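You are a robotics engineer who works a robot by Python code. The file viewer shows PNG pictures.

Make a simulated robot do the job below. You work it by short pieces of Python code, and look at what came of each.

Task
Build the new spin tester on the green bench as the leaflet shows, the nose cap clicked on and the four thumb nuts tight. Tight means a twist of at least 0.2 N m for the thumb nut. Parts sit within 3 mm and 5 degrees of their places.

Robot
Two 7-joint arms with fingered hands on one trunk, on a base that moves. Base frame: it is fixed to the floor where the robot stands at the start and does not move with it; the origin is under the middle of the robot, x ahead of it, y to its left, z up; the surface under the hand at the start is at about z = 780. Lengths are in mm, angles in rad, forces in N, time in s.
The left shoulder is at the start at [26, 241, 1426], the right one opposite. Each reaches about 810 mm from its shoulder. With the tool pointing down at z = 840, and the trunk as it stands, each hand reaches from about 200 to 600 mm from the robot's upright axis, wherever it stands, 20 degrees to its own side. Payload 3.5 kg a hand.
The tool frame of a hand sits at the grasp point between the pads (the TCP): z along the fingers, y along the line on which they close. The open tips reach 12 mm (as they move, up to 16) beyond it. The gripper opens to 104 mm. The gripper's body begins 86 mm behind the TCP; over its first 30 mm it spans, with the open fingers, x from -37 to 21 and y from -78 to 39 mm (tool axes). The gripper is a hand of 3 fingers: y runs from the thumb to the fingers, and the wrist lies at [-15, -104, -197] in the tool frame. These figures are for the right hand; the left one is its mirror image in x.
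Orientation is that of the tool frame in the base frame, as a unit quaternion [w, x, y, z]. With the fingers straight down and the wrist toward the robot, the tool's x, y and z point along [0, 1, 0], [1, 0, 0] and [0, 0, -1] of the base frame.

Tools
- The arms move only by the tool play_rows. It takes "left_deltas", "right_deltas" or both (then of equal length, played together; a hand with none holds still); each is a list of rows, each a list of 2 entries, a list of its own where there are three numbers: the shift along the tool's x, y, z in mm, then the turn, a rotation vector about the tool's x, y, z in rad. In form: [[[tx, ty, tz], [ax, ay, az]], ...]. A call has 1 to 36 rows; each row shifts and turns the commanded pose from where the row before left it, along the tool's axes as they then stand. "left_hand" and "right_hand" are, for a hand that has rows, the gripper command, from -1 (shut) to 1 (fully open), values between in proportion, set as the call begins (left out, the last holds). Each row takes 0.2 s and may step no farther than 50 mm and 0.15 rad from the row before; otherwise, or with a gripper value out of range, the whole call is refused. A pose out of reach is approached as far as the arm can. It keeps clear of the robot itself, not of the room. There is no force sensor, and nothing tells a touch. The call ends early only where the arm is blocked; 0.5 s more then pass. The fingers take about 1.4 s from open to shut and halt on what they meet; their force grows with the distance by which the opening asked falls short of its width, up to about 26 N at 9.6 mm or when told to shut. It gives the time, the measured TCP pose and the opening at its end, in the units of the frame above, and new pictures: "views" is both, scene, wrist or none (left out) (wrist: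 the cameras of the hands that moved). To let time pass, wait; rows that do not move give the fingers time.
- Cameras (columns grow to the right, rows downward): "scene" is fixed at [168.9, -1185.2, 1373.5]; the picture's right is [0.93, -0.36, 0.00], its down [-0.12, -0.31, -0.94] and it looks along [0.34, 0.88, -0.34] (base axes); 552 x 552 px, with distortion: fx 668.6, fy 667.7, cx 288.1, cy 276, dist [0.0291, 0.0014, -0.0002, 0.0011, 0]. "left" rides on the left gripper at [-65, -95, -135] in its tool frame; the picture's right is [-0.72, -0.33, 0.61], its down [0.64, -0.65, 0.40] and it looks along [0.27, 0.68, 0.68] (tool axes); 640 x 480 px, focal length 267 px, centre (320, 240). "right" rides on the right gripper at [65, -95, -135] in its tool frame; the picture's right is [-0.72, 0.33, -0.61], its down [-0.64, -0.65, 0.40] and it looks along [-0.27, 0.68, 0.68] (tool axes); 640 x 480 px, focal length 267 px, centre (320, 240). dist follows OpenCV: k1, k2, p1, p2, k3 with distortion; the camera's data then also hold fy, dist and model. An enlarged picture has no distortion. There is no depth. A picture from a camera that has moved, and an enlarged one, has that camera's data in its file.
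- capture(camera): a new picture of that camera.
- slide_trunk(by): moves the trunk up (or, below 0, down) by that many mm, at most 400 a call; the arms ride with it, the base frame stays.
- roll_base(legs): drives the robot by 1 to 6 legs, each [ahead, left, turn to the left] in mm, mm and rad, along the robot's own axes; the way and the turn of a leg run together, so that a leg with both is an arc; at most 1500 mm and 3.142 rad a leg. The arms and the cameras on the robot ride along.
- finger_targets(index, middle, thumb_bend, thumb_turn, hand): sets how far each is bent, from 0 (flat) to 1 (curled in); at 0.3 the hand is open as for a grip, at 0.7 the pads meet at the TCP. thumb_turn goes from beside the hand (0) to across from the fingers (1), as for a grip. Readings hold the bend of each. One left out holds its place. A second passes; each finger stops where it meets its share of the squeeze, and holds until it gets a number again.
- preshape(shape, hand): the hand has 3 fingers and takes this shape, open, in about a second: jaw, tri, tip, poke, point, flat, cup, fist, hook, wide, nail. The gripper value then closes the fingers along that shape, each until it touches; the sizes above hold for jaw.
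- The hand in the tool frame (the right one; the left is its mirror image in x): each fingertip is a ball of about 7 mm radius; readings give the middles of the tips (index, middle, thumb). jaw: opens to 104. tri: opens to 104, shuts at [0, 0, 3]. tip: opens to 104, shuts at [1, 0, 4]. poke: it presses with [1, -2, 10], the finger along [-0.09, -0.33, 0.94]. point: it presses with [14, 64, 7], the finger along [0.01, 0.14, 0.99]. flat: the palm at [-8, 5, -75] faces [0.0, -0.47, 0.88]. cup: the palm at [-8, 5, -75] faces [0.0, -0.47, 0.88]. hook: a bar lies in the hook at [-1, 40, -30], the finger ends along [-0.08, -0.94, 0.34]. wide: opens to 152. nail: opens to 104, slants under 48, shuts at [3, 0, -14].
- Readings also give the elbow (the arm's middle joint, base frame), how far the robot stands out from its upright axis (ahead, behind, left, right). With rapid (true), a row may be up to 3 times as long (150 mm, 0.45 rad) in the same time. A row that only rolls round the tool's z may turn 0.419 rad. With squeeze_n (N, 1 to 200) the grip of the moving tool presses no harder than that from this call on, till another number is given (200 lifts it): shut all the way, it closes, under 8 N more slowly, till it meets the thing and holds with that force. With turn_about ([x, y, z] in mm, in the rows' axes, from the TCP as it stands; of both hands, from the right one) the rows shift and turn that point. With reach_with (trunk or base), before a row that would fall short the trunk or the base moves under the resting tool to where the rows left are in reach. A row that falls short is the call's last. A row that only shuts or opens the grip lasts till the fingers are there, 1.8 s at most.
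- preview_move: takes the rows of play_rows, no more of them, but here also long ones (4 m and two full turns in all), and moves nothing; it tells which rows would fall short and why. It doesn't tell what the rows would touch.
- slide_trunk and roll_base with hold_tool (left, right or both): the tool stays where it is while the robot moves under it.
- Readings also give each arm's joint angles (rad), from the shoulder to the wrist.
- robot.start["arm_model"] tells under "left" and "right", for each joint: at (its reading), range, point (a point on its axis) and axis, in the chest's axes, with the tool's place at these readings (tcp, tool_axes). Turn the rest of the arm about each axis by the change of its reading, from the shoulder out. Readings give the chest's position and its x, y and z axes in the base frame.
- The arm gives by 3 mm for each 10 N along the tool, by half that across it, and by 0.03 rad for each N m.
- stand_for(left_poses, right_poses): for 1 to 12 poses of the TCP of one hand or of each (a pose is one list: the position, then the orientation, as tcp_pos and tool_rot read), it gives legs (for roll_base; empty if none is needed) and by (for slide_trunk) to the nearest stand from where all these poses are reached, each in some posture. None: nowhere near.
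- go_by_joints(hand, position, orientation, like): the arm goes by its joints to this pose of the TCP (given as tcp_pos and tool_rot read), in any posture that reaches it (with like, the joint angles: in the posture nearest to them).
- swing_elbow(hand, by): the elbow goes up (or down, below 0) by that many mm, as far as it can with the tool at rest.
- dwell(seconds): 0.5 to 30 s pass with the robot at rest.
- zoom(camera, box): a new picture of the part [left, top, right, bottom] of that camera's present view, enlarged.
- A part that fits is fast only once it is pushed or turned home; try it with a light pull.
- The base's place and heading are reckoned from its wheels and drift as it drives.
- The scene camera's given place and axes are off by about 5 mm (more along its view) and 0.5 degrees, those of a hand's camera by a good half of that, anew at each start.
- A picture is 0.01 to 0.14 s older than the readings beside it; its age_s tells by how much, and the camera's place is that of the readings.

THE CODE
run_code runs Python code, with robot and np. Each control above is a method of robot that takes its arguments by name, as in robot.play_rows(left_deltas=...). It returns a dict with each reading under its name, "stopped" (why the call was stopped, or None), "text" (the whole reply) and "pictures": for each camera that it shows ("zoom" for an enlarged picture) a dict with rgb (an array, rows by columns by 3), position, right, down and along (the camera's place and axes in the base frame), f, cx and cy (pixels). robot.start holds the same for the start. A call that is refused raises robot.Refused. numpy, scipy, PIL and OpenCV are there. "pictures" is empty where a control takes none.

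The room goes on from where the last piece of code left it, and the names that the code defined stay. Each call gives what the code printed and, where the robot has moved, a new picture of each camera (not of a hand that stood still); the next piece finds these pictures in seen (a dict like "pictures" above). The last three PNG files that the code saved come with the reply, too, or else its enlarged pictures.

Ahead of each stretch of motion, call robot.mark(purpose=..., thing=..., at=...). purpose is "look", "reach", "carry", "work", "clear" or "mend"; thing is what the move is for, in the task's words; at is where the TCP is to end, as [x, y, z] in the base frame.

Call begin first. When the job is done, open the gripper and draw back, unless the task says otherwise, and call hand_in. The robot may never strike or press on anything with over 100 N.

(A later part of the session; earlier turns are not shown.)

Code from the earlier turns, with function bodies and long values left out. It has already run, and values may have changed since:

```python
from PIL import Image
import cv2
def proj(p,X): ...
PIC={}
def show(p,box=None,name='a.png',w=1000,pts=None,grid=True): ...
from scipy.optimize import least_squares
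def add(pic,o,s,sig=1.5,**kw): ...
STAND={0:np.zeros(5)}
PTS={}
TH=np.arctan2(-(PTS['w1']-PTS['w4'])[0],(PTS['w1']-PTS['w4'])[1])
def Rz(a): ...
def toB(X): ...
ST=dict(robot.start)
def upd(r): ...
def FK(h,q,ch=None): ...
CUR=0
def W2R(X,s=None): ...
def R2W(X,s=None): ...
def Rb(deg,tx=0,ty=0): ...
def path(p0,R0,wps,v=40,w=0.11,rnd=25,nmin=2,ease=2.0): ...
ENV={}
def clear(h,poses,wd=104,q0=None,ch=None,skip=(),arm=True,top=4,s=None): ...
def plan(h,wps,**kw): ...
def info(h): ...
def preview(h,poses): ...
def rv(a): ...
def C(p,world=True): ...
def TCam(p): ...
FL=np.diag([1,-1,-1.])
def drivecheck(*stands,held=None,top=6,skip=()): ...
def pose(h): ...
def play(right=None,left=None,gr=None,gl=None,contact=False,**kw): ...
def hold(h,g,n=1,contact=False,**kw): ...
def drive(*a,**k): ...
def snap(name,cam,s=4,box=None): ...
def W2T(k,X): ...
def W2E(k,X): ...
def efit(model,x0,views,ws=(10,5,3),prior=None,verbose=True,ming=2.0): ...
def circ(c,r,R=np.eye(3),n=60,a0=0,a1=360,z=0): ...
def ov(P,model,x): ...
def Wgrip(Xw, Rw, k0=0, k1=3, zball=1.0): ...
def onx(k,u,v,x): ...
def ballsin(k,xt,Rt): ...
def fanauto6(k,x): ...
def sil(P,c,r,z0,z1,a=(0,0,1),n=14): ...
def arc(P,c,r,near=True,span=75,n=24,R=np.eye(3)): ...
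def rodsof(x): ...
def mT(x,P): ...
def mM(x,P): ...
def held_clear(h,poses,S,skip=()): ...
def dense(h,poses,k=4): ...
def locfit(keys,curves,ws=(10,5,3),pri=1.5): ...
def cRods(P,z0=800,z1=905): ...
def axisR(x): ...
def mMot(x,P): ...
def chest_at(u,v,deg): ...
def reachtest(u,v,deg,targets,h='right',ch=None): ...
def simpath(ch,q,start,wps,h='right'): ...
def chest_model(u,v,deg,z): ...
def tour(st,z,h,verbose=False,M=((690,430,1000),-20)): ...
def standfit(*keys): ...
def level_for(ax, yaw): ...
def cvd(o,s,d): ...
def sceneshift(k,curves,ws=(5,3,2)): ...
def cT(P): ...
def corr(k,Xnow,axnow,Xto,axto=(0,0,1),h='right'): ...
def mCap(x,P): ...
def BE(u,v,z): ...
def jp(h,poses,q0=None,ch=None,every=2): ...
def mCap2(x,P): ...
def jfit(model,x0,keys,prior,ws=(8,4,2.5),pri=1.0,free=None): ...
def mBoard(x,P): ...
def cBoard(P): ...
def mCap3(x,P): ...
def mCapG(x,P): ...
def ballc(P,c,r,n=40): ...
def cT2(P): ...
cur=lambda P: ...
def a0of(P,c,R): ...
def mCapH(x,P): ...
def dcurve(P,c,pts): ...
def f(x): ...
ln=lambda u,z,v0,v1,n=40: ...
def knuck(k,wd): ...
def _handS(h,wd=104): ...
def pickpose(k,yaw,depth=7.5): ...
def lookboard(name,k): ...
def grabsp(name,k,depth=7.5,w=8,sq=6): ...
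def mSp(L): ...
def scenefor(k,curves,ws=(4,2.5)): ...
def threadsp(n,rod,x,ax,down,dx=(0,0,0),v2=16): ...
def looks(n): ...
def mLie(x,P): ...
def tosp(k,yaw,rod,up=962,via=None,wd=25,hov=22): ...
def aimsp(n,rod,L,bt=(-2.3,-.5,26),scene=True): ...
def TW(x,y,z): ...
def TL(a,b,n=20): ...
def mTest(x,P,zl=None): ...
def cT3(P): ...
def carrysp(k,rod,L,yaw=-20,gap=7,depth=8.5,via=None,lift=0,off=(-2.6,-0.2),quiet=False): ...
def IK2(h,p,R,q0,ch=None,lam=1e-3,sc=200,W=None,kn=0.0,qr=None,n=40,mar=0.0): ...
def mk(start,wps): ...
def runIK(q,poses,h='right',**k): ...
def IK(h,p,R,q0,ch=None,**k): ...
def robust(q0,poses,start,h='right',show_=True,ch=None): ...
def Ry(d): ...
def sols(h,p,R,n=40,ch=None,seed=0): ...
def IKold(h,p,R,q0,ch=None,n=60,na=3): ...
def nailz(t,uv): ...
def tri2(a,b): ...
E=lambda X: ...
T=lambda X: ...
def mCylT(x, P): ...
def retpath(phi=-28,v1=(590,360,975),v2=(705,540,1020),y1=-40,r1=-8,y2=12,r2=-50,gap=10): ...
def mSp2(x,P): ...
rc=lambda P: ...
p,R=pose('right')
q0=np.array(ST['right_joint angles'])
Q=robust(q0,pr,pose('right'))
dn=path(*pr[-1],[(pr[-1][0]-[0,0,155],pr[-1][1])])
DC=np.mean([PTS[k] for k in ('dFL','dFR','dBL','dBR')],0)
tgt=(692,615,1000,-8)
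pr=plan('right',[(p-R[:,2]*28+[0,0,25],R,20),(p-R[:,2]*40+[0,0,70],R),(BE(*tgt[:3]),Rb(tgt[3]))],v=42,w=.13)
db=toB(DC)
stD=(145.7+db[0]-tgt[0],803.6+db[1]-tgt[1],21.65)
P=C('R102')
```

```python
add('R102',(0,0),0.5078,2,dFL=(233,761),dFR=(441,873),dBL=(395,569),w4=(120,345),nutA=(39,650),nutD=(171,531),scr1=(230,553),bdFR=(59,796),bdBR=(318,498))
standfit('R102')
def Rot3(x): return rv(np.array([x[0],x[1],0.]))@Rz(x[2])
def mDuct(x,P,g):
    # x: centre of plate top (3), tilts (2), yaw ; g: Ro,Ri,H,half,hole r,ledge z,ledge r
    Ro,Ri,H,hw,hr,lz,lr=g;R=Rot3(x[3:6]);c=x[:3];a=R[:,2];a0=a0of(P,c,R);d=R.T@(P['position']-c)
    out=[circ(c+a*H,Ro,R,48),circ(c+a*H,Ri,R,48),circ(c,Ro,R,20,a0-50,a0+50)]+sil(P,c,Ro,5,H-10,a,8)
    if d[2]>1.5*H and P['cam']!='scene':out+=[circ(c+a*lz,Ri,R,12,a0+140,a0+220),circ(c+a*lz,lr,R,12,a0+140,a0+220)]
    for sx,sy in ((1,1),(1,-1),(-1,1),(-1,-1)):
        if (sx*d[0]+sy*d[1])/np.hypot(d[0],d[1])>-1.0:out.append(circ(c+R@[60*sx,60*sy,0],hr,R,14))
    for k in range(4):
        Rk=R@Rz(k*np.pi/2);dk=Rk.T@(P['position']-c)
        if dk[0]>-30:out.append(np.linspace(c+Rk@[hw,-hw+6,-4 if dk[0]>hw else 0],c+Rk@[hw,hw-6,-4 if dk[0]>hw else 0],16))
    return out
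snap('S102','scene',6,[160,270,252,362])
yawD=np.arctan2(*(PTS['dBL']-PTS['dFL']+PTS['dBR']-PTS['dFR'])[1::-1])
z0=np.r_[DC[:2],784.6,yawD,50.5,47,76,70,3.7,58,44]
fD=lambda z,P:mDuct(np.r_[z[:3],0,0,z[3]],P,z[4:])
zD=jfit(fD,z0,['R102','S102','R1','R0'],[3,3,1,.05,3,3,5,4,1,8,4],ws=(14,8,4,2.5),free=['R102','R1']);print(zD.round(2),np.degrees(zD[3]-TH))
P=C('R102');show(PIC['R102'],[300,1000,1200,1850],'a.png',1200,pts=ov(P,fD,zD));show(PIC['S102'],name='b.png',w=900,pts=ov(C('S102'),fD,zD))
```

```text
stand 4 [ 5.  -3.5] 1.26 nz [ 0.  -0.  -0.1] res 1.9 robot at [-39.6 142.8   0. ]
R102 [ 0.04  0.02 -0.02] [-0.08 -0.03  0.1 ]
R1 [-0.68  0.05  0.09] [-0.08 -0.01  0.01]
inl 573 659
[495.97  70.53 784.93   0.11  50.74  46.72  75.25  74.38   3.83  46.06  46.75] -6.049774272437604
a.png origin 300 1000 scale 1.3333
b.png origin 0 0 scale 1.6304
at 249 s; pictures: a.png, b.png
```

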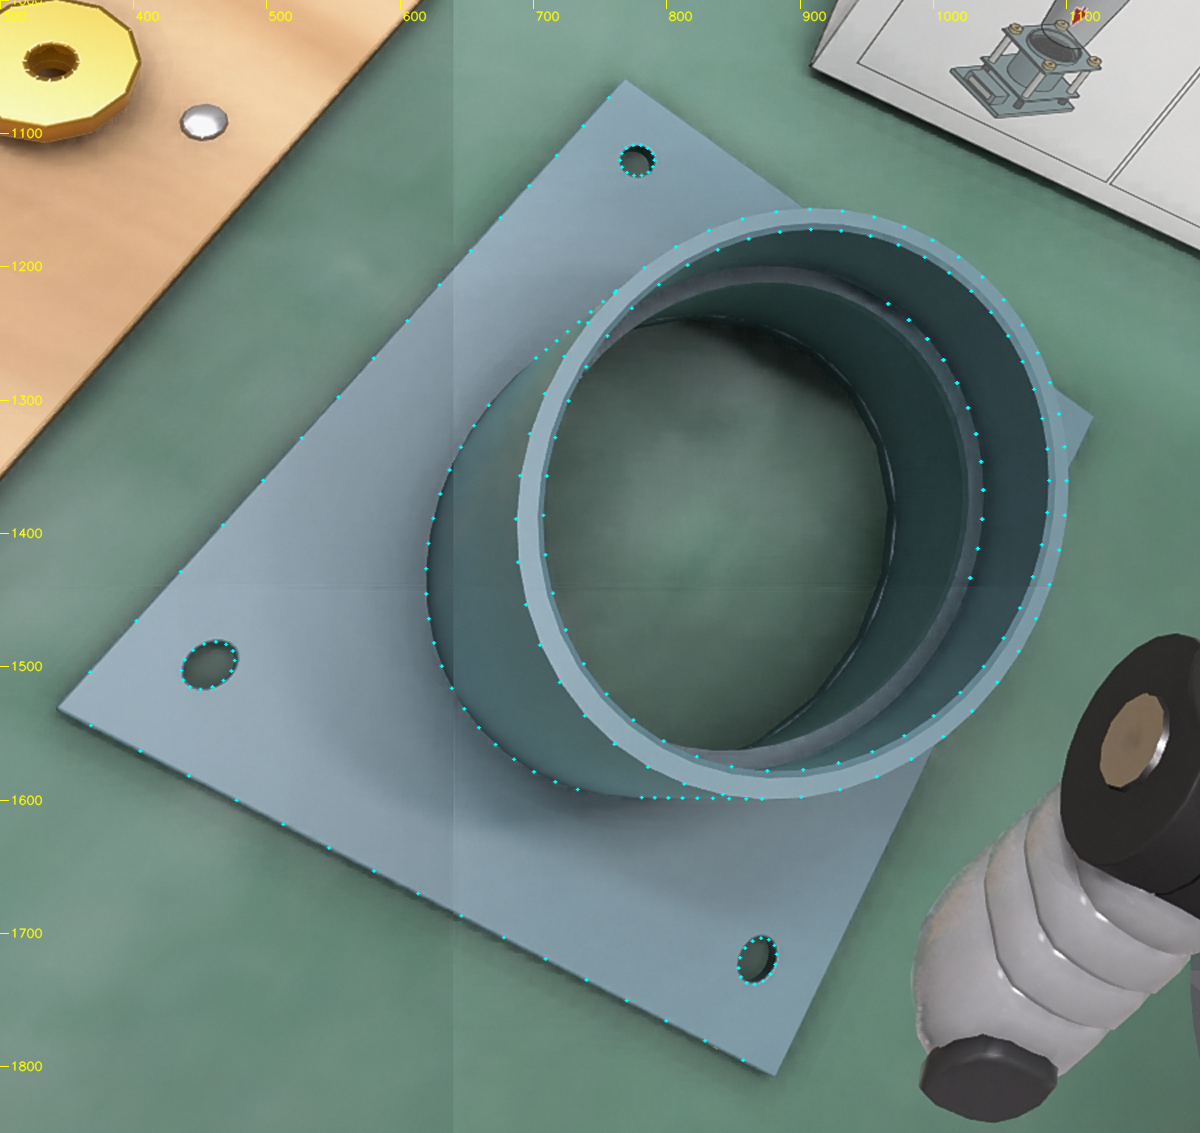

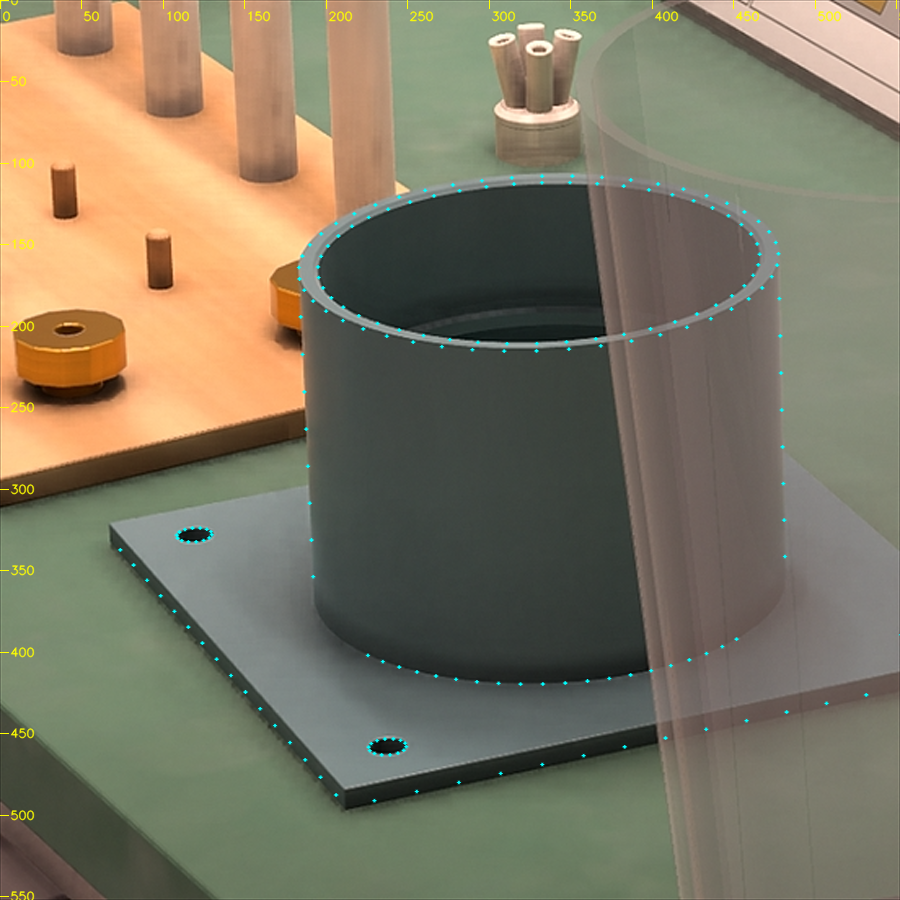

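```python
gD=np.array([50.75,46.7,75.8,74.4,3.85,46.0,43.6]);xD=np.r_[zD[:3],0,0,zD[3]]
top=xD[:3]+[0,0,gD[2]]
p,R=pose('right');up=W2E('R102',top+[0,0,1])-W2E('R102',top);Rg=rv(np.cross(-R[:,2],up))@R
DG=np.array([-1.4,0.3,0])
ph=W2E('R102',top)-Rg@(DG+[0,0,14])
GW=lambda w:float(np.clip(w/76-1,-1,1))
pr=plan('right',[(ph+[0,0,50],Rg),(ph,Rg,20)],v=30);clear('right',pr,120,skip=('duct',))
robot.mark(purpose='reach',thing='duct',at=[float(a) for a in ph-[0,0,19]])
r=play(right=pr,gr=GW(116))
snap('R103','right',4);snap('S103','scene',6,[170,235,262,327])
locfit(['R103'],lambda P:mDuct(xD,P,gD),ws=(14,7,3));print(W2T('R103',top))
show(PIC['R103'],[0,400,1800,1920],'a.png',1100,pts=[proj(C('R103'),c) for c in mDuct(xD,C('R103'),gD)]);show(PIC['S103'],name='b.png',w=1000)
```

```text
right clear: [('leafS', 69, 'finger', 7), ('table', 83, 'finger', 7), ('tube', 110, 'palm', 7), ('nutA', 141, 'finger', 7)] ('ikerr 0.0', 'q', [0.29, 1.1, -0.61, 2.08, 0.35, -1.3, 1.35], 'elbow', [250.0, -278.0, 1112.0])
right meas-cmd [0.1 0.4 0.9] [-0.08  0.03 -0.04]
right t 251.9 tcp [488.88  63.37 875.21] benchW [499.2 -37.2 875.2] yaw/tilt [-7.83  0.05  0.03] w 116.0 q [0.283, 1.096, -0.597, 2.079, 0.358, -1.306, 1.33] elbowB [ 249. -276. 1106.] tips [[5.5, 64.0, 0.0], [-10.9, 64.8, 0.0], [0.0, -64.8, -1.9]]
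R103 nz [-0.65  0.23  0.32] [-0.14 -0.04  0.1 ] inl 106 / 137
[-1.95  0.93 15.01]
a.png origin 0 400 scale 0.6111
b.png origin 0 0 scale 1.8116
at 252 s; pictures: scene, right, a.png, b.png
```

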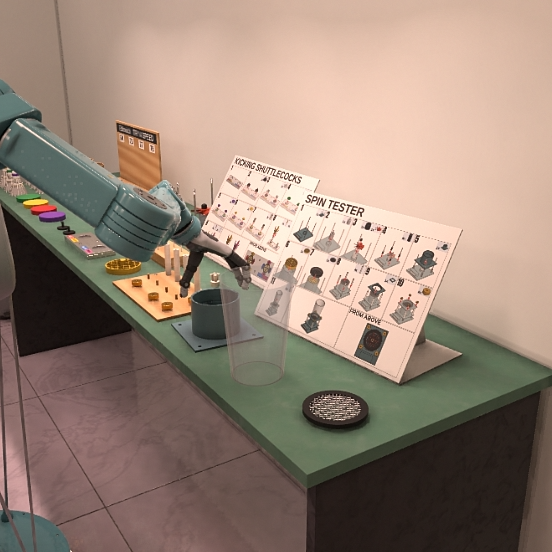

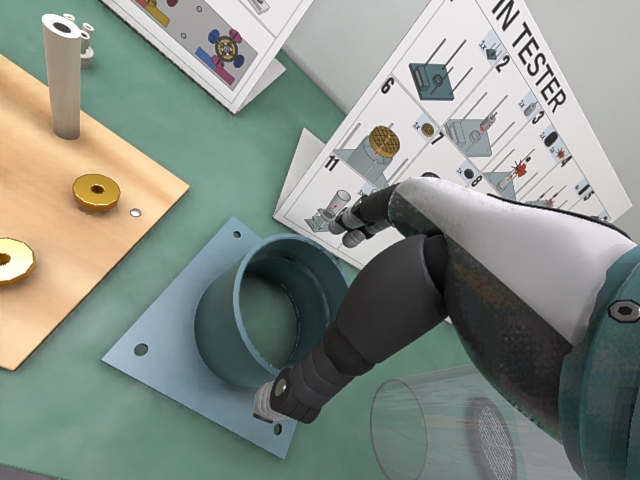

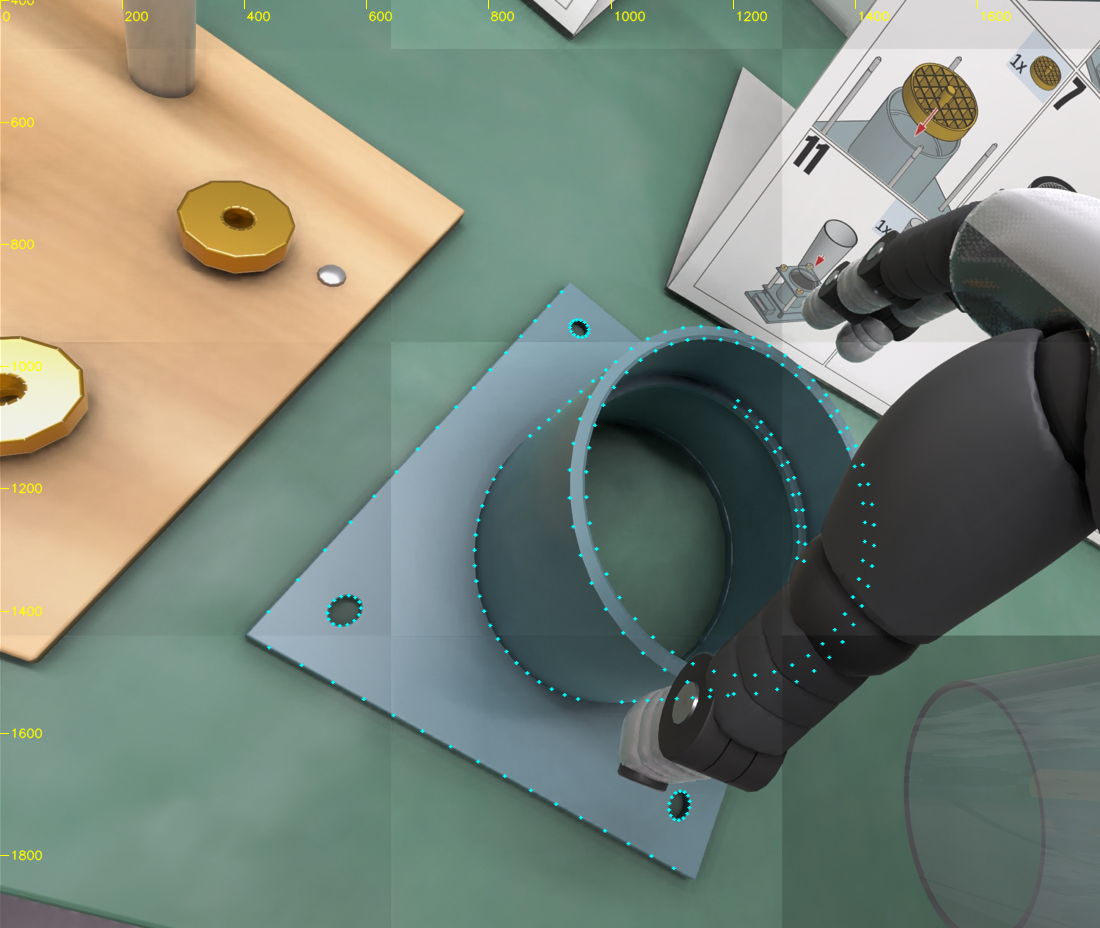

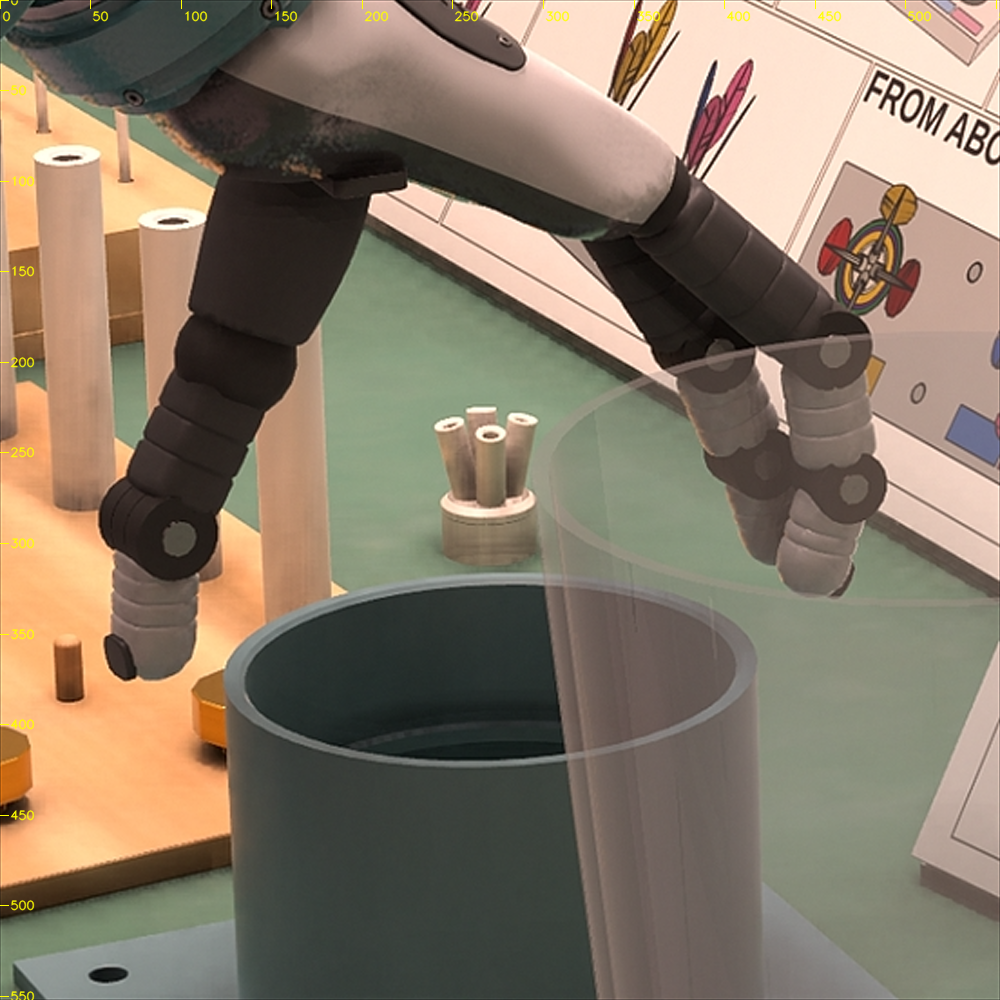

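```python
p,R=pose('right');t=W2T('R103',top);pg=p+R@(t-DG-[0,0,-9.5])
r=play(right=plan('right',[(pg,R)],v=10,ease=1.5))
r=hold('right',-1,1,contact=True,squeeze_n=18)
snap('R104','right',4);snap('S104','scene',6,[170,235,262,327])
def ductT(k,x0,g=None):
    # duct pose in the tool frame (z flipped up)
    def m(x,P): 
        Q=dict(P);Q.update(position=FL.T@P['position'],right=FL.T@P['right'],down=FL.T@P['down'],along=FL.T@P['along']);return [c@FL.T for c in mDuct(x,Q,gD)]
    x=efit(m,x0,[TCam(k)],ws=(10,5,3),verbose=False);print('duct in tool',(FL@x[:3]).round(2),'tilt',np.degrees(x[3:5]).round(2),'yaw',np.degrees(x[5]).round(2));return x,m
print(FL)
Rd=FL.T@np.stack([W2T('R104',xD[:3]+Rot3(xD[3:])[:,i])-W2T('R104',xD[:3]) for i in range(3)],1)
x0=np.r_[FL.T@W2T('R104',xD[:3]),0,0,np.arctan2(Rd[1,0],Rd[0,0])]
xDT,mDT=ductT('R104',x0)
a=show(PIC['R104'],[300,600,1600,1900],None,800,pts=ov(TCam('R104'),mDT,xDT));b=show(PIC['S104'],[0,100,552,552],None,800);Image.fromarray(np.hstack([a,cv2.copyMakeBorder(b,0,800-b.shape[0],0,0,0)])).save('a.png')
```

```text
right meas-cmd [ 0.1  0.3 -0.2] [-0.02  0.17 -0.  ]
right t 253.0 tcp [489.57  63.   850.59] benchW [499.8 -37.7 850.6] yaw/tilt [-7.83  0.13  0.02] w 116.0 q [0.262, 1.058, -0.618, 2.018, 0.305, -1.255, 1.332] elbowB [ 247. -274. 1099.] tips [[5.5, 64.0, 0.0], [-10.9, 64.8, 0.0], [0.0, -64.8, -1.9]]
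right meas-cmd [0.3 0.7 1.5] [-0.04  0.06  0.03]
right t 254.2 tcp [489.57  63.   850.59] benchW [499.8 -37.7 850.6] yaw/tilt [-7.83  0.13  0.02] w 100.2 q [0.262, 1.059, -0.618, 2.019, 0.311, -1.258, 1.33] elbowB [ 246. -271. 1100.] tips [[6.0, 57.3, 3.2], [-10.8, 56.3, 3.6], [-0.2, -59.6, 1.0]]
[[ 1.  0.  0.]
 [ 0. -1.  0.]
 [ 0.  0. -1.]]
duct in tool [-2.16  1.02 67.19] tilt [-0.18 -0.2 ] yaw -89.6
at 254 s; pictures: scene, right, a.png
```

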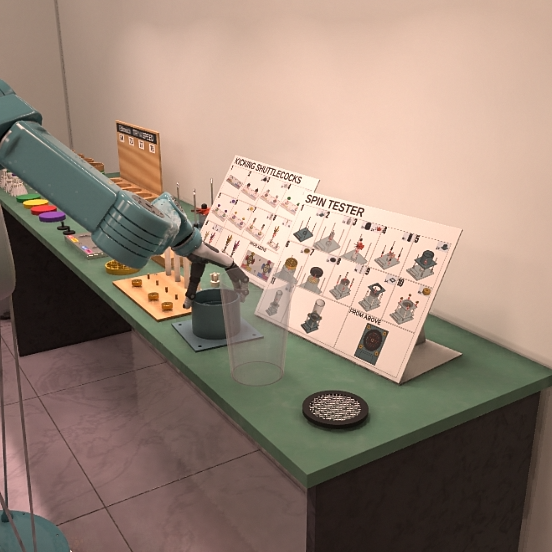

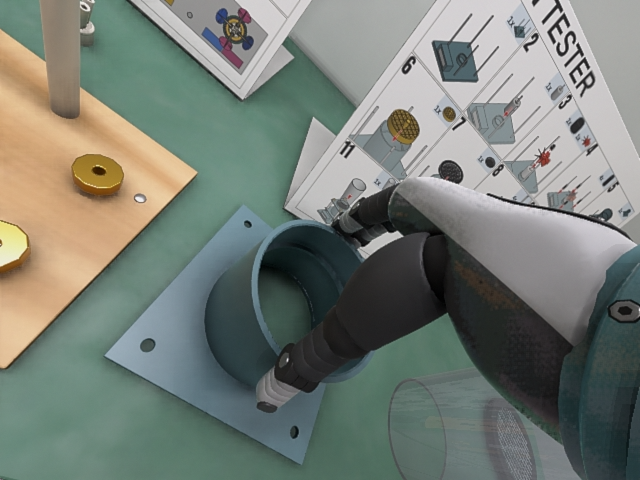

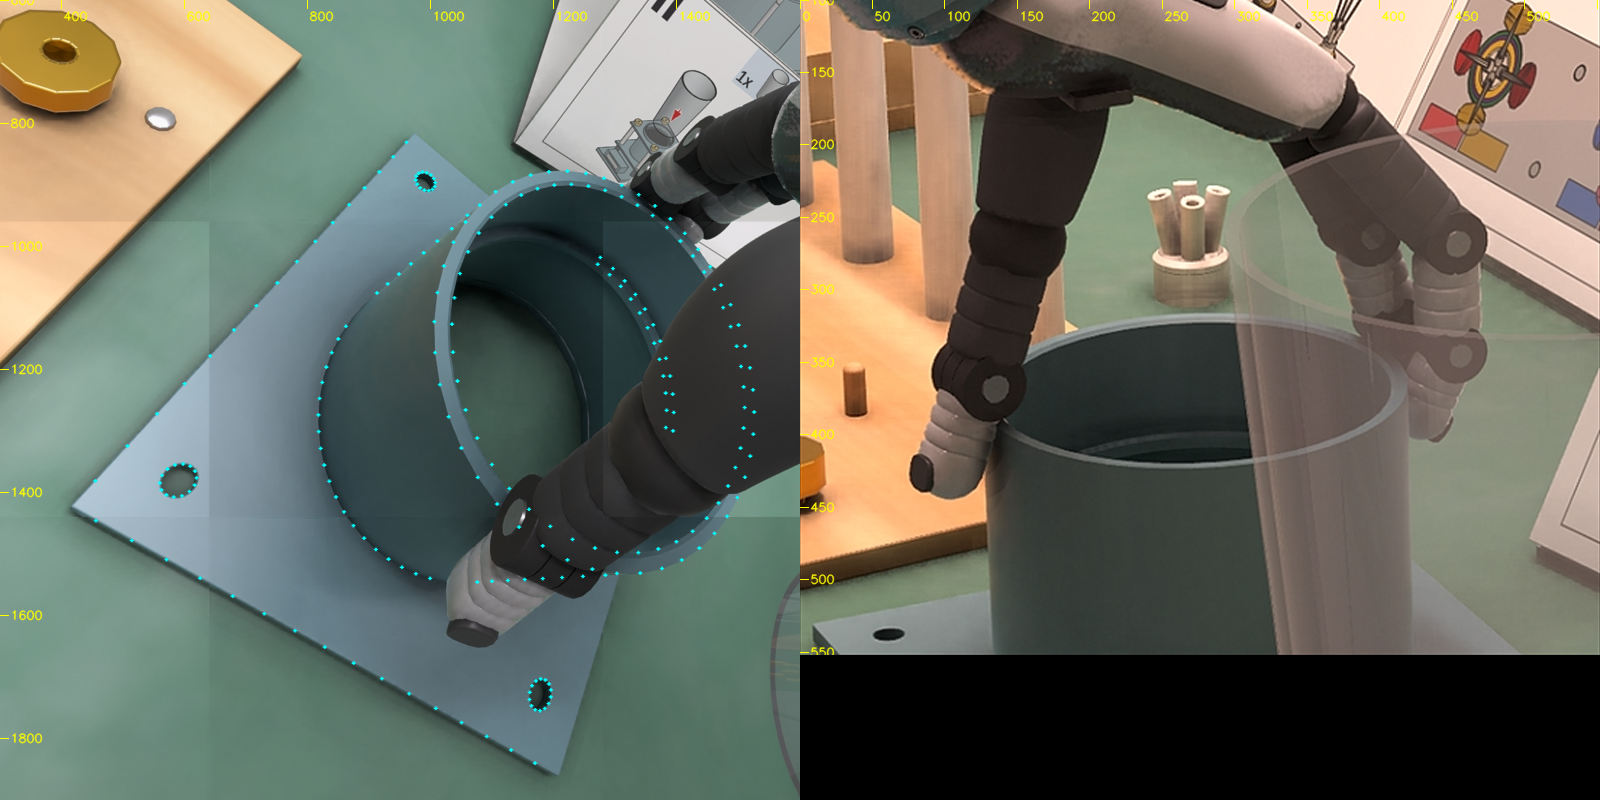

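```python
p,R=pose('right');ENV.pop('duct',None)
robot.mark(purpose='carry',thing='duct',at=[float(a) for a in p+[0,0,175]])
r=play(right=[(p+[0,0,z],R) for z in (3,9,15)],squeeze_n=14)
snap('R105','right',4);xDT,mDT=ductT('R105',xDT)
show(PIC['R105'],[300,600,1600,1900],'a.png',800,pts=ov(TCam('R105'),mDT,xDT))
```

```text
right meas-cmd [0.  0.7 1. ] [-0.03 -0.1   0.02]
right t 255.3 tcp [489.57  63.25 865.93] benchW [499.8 -37.4 865.9] yaw/tilt [-7.83  0.1   0.01] w 98.4 q [0.269, 1.08, -0.6, 2.056, 0.335, -1.286, 1.33] elbowB [ 244. -273. 1104.] tips [[5.6, 55.4, 3.7], [-10.7, 52.7, 3.4], [0.0, -60.5, 1.5]]
duct in tool [-2.11  2.   68.79] tilt [-0.08 -0.93] yaw -89.22
a.png origin 300 600 scale 0.6154
at 255 s; pictures: scene, right, a.png
```

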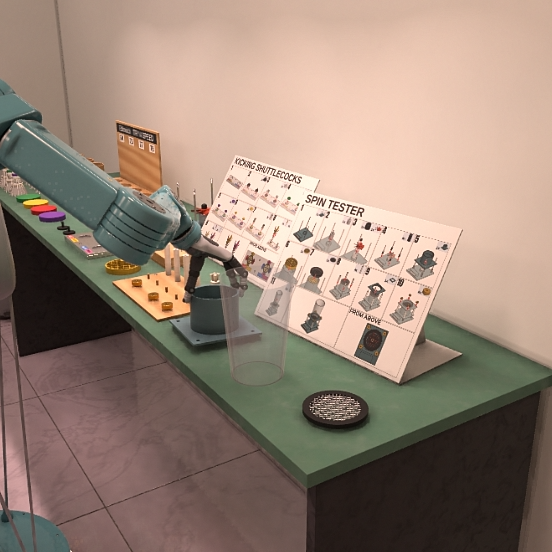

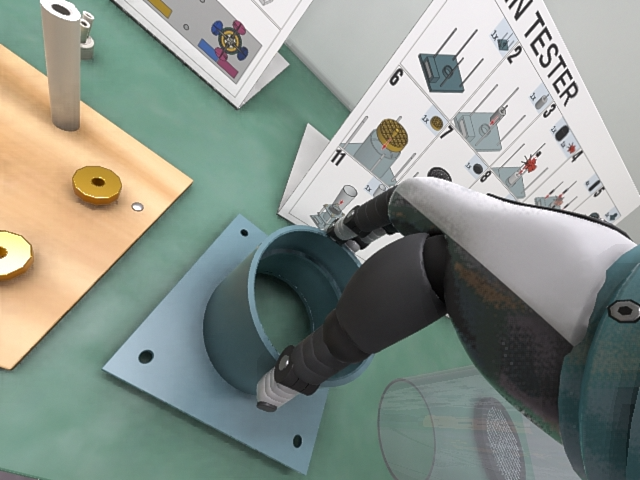

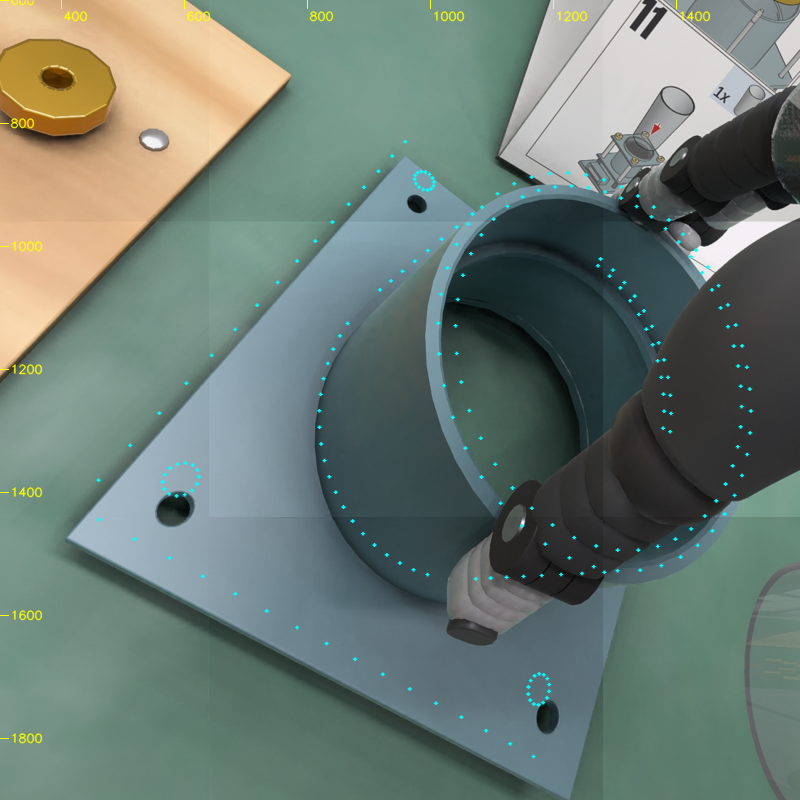

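```python
def ductPick(k,x0,picks):
    P=TCam(k);H={'FL':(-60,60),'FR':(-60,-60),'BL':(60,60),'BR':(60,-60)}
    f=lambda x:np.concatenate([proj(P,FL@(x[:3]+Rot3(x[3:])@np.r_[H[n],0]))-uv for n,uv in picks.items()]+[(x-x0)*[.05,.05,.05,5,5,5]])
    return least_squares(f,x0).x
x1=ductPick('R105',xDT,cvd((300,600),.6154,{'FL':(175,509),'FR':(547,717),'BL':(416,203)}))
xDT,mDT=ductT('R105',x1);print('top in tool',(FL@(xDT[:3]+Rot3(xDT[3:])[:,2]*gD[2])).round(1))
snap('S105','scene',6,[170,235,262,327])
a=show(PIC['R105'],[300,600,1600,1900],None,800,pts=ov(TCam('R105'),mDT,xDT));b=show(PIC['S105'],[0,0,552,552],None,800);Image.fromarray(np.hstack([a,b])).save('a.png')
```

```text
duct in tool [-5.46 -3.6  69.58] tilt [1.96 1.94] yaw -89.24
top in tool [-2.9 -1.  -6.1]
at 255 s; pictures: a.png
```

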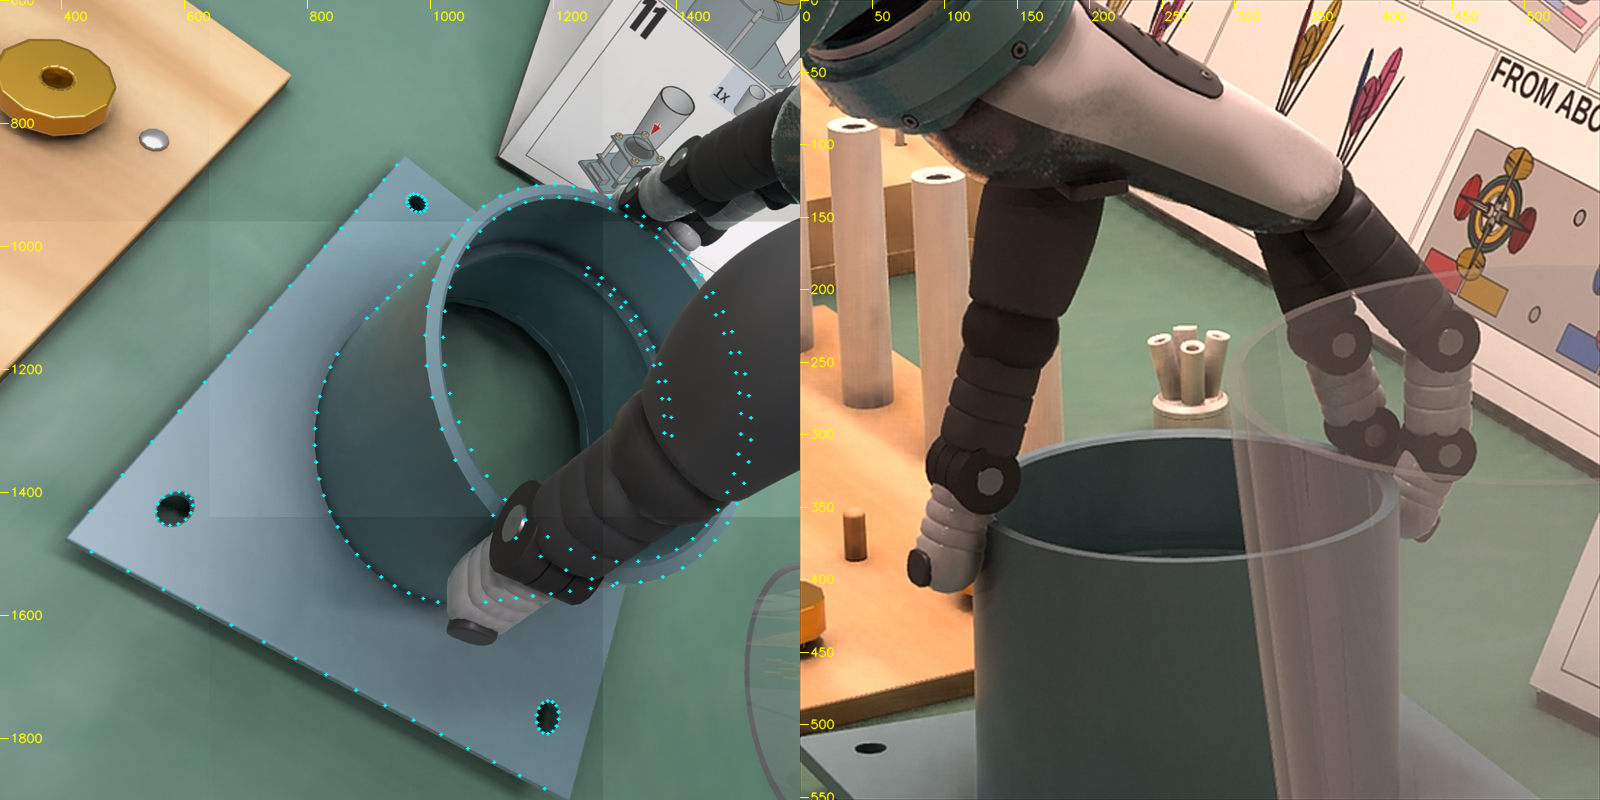

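```python
r=upd(robot.dwell(seconds=2.0));info('right')
snap('R106','right',4);xDT,mDT=ductT('R106',xDT);print('top in tool',(FL@(xDT[:3]+Rot3(xDT[3:])[:,2]*gD[2])).round(1))
show(PIC['R106'],[300,600,1600,1900],'a.png',800,pts=ov(TCam('R106'),mDT,xDT))
```

```text
right t 257.3 tcp [489.57  63.25 865.93] benchW [499.8 -37.4 865.9] yaw/tilt [-7.83  0.1   0.01] w 98.9 q [0.269, 1.08, -0.6, 2.056, 0.335, -1.286, 1.328] elbowB [ 244. -273. 1104.] tips [[5.7, 57.6, 3.3], [-11.1, 54.0, 4.3], [-0.5, -58.3, 1.4]]
duct in tool [-3.37 -3.9  68.3 ] tilt [2.7  0.46] yaw -87.68
top in tool [-2.8 -0.3 -7.4]
a.png origin 300 600 scale 0.6154
at 257 s; pictures: scene, a.png
```

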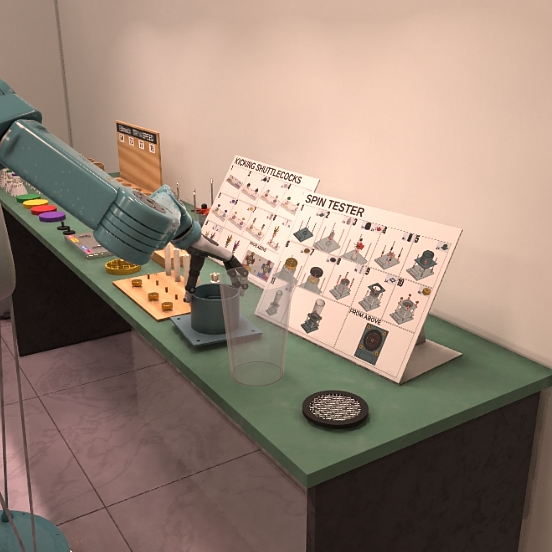

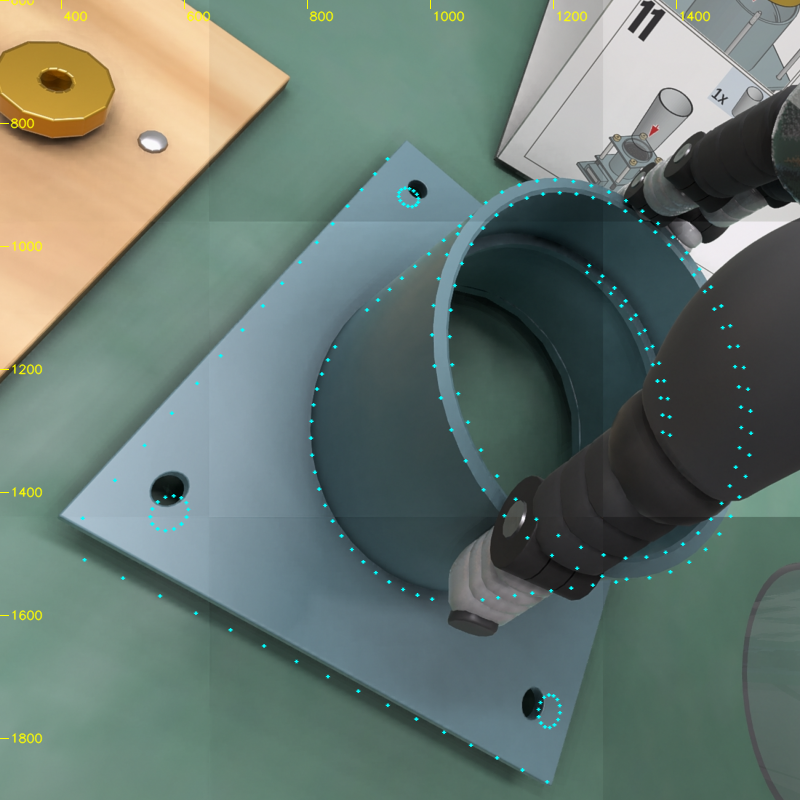

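```python
x1=ductPick('R106',xDT,cvd((300,600),.6154,{'FL':(169,488),'FR':(533,703),'BL':(417,189)}))
xDT,mDT=ductT('R106',x1);print('top in tool',(FL@(xDT[:3]+Rot3(xDT[3:])[:,2]*gD[2])).round(1))
show(PIC['R106'],[300,600,1600,1900],'a.png',800,pts=ov(TCam('R106'),mDT,xDT))
```

```text
duct in tool [-1.7  -1.49 69.45] tilt [ 1.35 -0.94] yaw -89.65
top in tool [-2.9  0.3 -6.3]
a.png origin 300 600 scale 0.6154
at 257 s; pictures: a.png
```

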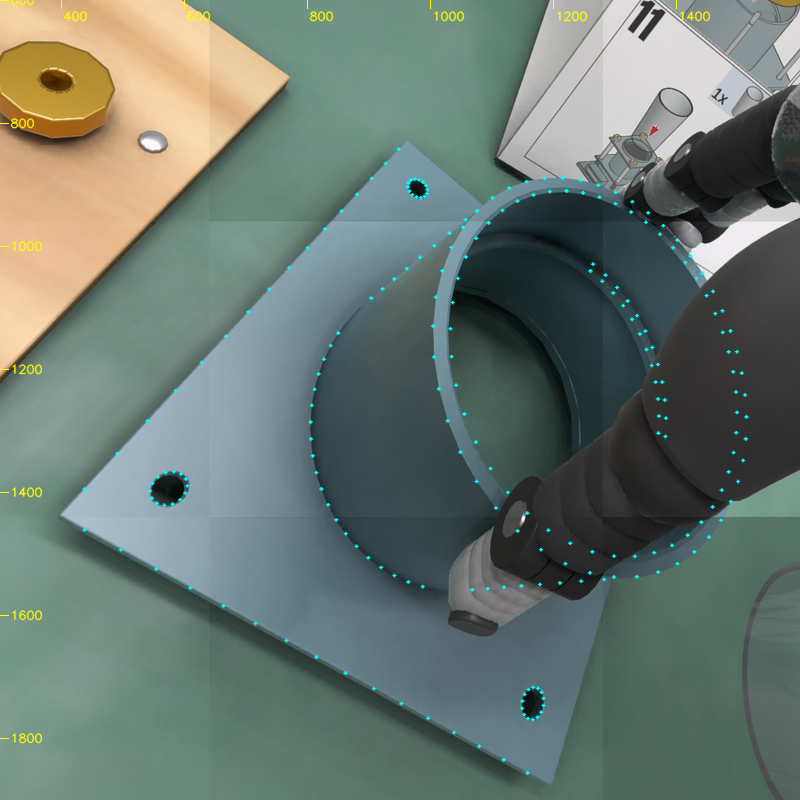

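```python
import inspect
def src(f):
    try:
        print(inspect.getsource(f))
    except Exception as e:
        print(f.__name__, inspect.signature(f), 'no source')
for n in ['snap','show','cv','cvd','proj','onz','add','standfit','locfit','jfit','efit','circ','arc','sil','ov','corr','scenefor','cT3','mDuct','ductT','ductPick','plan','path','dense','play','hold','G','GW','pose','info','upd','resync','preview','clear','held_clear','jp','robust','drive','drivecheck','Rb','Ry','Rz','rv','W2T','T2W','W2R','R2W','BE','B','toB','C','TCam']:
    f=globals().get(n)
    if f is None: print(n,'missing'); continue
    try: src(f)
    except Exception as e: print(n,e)
```

```text
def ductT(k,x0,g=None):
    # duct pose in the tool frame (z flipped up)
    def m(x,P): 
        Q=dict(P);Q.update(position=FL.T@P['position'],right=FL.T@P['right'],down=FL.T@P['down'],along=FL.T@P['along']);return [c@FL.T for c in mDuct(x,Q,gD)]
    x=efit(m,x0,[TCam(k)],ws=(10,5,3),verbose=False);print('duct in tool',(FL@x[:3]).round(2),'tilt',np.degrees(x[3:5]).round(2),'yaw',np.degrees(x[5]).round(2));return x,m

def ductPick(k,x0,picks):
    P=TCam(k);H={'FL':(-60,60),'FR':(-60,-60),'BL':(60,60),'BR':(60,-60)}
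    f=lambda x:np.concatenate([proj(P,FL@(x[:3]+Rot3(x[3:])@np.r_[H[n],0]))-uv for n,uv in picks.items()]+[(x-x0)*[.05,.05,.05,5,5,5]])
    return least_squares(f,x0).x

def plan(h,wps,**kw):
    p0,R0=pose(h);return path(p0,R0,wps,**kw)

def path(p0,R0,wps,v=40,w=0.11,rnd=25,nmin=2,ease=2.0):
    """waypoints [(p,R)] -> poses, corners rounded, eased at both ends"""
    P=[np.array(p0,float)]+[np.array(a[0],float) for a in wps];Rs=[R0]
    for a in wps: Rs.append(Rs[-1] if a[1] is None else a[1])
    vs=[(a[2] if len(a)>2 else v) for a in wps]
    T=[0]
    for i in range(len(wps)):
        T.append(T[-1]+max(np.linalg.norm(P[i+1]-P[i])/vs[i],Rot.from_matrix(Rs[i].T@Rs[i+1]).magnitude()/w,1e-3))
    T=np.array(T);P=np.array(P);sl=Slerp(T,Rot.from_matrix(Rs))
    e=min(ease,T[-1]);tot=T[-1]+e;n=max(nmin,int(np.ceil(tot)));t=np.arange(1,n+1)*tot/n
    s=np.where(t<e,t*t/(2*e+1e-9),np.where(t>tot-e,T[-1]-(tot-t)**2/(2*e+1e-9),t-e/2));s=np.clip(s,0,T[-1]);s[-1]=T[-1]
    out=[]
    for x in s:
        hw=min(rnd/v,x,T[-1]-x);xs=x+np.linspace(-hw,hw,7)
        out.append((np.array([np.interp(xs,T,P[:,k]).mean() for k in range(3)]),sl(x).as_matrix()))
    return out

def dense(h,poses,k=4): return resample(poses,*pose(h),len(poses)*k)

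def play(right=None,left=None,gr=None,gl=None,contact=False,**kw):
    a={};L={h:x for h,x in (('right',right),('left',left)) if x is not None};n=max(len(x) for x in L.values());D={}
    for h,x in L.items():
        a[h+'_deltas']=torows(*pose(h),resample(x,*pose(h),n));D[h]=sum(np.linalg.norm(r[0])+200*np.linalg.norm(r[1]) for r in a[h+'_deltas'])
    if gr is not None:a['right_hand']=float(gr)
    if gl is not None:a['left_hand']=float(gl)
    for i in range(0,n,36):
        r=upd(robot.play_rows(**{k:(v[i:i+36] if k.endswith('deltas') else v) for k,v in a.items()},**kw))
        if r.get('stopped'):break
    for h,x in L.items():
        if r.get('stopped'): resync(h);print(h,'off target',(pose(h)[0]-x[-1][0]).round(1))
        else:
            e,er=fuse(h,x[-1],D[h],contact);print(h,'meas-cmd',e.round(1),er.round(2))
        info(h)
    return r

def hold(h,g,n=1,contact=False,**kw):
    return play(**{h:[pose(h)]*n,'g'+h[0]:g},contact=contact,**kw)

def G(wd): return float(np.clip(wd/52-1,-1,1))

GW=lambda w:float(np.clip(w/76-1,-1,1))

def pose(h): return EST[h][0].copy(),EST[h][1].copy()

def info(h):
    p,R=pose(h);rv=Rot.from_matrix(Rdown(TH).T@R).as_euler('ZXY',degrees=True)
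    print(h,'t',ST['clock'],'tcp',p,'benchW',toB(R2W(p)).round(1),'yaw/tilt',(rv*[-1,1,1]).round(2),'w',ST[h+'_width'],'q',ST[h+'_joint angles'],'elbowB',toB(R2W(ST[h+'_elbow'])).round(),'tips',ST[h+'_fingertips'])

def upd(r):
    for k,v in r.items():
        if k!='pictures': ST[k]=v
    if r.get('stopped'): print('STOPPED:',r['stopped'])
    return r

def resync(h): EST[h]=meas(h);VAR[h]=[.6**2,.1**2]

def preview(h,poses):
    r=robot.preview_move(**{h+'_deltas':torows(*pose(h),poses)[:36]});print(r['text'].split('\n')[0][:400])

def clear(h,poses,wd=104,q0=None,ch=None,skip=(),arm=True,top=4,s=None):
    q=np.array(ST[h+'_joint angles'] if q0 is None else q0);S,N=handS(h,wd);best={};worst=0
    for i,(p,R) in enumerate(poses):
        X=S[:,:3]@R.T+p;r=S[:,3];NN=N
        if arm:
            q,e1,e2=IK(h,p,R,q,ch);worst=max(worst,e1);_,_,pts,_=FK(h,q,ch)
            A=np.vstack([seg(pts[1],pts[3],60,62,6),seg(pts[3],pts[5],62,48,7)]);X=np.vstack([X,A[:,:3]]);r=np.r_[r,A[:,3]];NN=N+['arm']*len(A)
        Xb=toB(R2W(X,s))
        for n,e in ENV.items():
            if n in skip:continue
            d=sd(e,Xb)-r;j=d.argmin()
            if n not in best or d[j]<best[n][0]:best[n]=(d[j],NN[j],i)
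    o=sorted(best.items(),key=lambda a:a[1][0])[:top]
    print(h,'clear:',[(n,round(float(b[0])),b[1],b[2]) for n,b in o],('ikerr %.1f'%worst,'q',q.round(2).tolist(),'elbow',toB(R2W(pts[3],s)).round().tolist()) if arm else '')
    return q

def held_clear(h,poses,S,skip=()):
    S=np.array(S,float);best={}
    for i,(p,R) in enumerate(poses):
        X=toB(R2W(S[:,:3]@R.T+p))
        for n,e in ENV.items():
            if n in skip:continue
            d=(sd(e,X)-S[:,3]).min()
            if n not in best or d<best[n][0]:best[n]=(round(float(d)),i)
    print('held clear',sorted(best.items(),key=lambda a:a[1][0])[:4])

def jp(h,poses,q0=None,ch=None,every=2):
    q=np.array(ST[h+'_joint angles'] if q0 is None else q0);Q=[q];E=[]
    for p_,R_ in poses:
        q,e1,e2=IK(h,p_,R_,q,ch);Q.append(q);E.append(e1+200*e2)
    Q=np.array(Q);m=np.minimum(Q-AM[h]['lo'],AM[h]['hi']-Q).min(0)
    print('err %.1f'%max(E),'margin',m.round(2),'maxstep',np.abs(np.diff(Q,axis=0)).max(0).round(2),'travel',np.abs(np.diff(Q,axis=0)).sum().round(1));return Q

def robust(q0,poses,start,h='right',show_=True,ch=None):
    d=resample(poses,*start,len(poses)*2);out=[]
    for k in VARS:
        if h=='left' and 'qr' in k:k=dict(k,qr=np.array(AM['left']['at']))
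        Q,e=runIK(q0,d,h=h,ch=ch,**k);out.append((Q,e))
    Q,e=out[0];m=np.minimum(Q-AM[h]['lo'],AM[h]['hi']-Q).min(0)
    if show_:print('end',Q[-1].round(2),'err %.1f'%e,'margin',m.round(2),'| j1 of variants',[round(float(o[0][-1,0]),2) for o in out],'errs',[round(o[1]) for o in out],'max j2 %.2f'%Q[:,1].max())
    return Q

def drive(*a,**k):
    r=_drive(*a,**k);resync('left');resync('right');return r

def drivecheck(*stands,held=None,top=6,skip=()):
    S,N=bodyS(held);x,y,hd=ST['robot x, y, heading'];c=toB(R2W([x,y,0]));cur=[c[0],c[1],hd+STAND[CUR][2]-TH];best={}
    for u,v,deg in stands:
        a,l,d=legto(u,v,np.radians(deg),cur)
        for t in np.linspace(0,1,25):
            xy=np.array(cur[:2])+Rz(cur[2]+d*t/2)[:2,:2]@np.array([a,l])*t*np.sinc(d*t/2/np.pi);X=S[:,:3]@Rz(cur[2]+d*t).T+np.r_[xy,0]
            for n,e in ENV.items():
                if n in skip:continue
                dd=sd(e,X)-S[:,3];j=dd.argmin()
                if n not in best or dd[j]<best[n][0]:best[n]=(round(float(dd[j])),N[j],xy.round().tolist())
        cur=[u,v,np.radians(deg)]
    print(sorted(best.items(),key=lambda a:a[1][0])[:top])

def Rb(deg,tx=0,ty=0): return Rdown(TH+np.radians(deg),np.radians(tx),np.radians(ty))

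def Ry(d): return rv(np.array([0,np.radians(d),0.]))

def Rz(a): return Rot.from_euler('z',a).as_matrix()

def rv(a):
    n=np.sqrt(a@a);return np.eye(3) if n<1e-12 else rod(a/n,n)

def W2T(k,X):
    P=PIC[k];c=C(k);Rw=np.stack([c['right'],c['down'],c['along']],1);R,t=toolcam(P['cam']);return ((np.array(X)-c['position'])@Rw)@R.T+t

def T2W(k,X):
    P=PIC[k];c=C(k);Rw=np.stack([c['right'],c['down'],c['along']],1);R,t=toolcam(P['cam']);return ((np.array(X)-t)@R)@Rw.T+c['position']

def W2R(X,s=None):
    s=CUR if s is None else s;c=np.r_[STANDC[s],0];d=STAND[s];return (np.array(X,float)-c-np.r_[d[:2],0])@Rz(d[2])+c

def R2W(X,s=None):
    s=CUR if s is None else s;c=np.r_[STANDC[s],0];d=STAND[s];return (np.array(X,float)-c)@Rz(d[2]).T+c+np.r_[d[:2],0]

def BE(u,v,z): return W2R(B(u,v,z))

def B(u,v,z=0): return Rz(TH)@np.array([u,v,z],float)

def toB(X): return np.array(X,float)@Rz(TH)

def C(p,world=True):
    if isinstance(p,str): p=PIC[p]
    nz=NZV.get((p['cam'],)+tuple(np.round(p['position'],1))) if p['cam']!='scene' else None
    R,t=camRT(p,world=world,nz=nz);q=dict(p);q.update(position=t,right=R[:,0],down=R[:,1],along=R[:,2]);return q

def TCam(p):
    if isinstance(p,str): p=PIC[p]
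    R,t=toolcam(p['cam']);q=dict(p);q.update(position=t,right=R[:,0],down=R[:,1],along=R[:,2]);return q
at 257 s; pictures: none, as the robot has not moved
```

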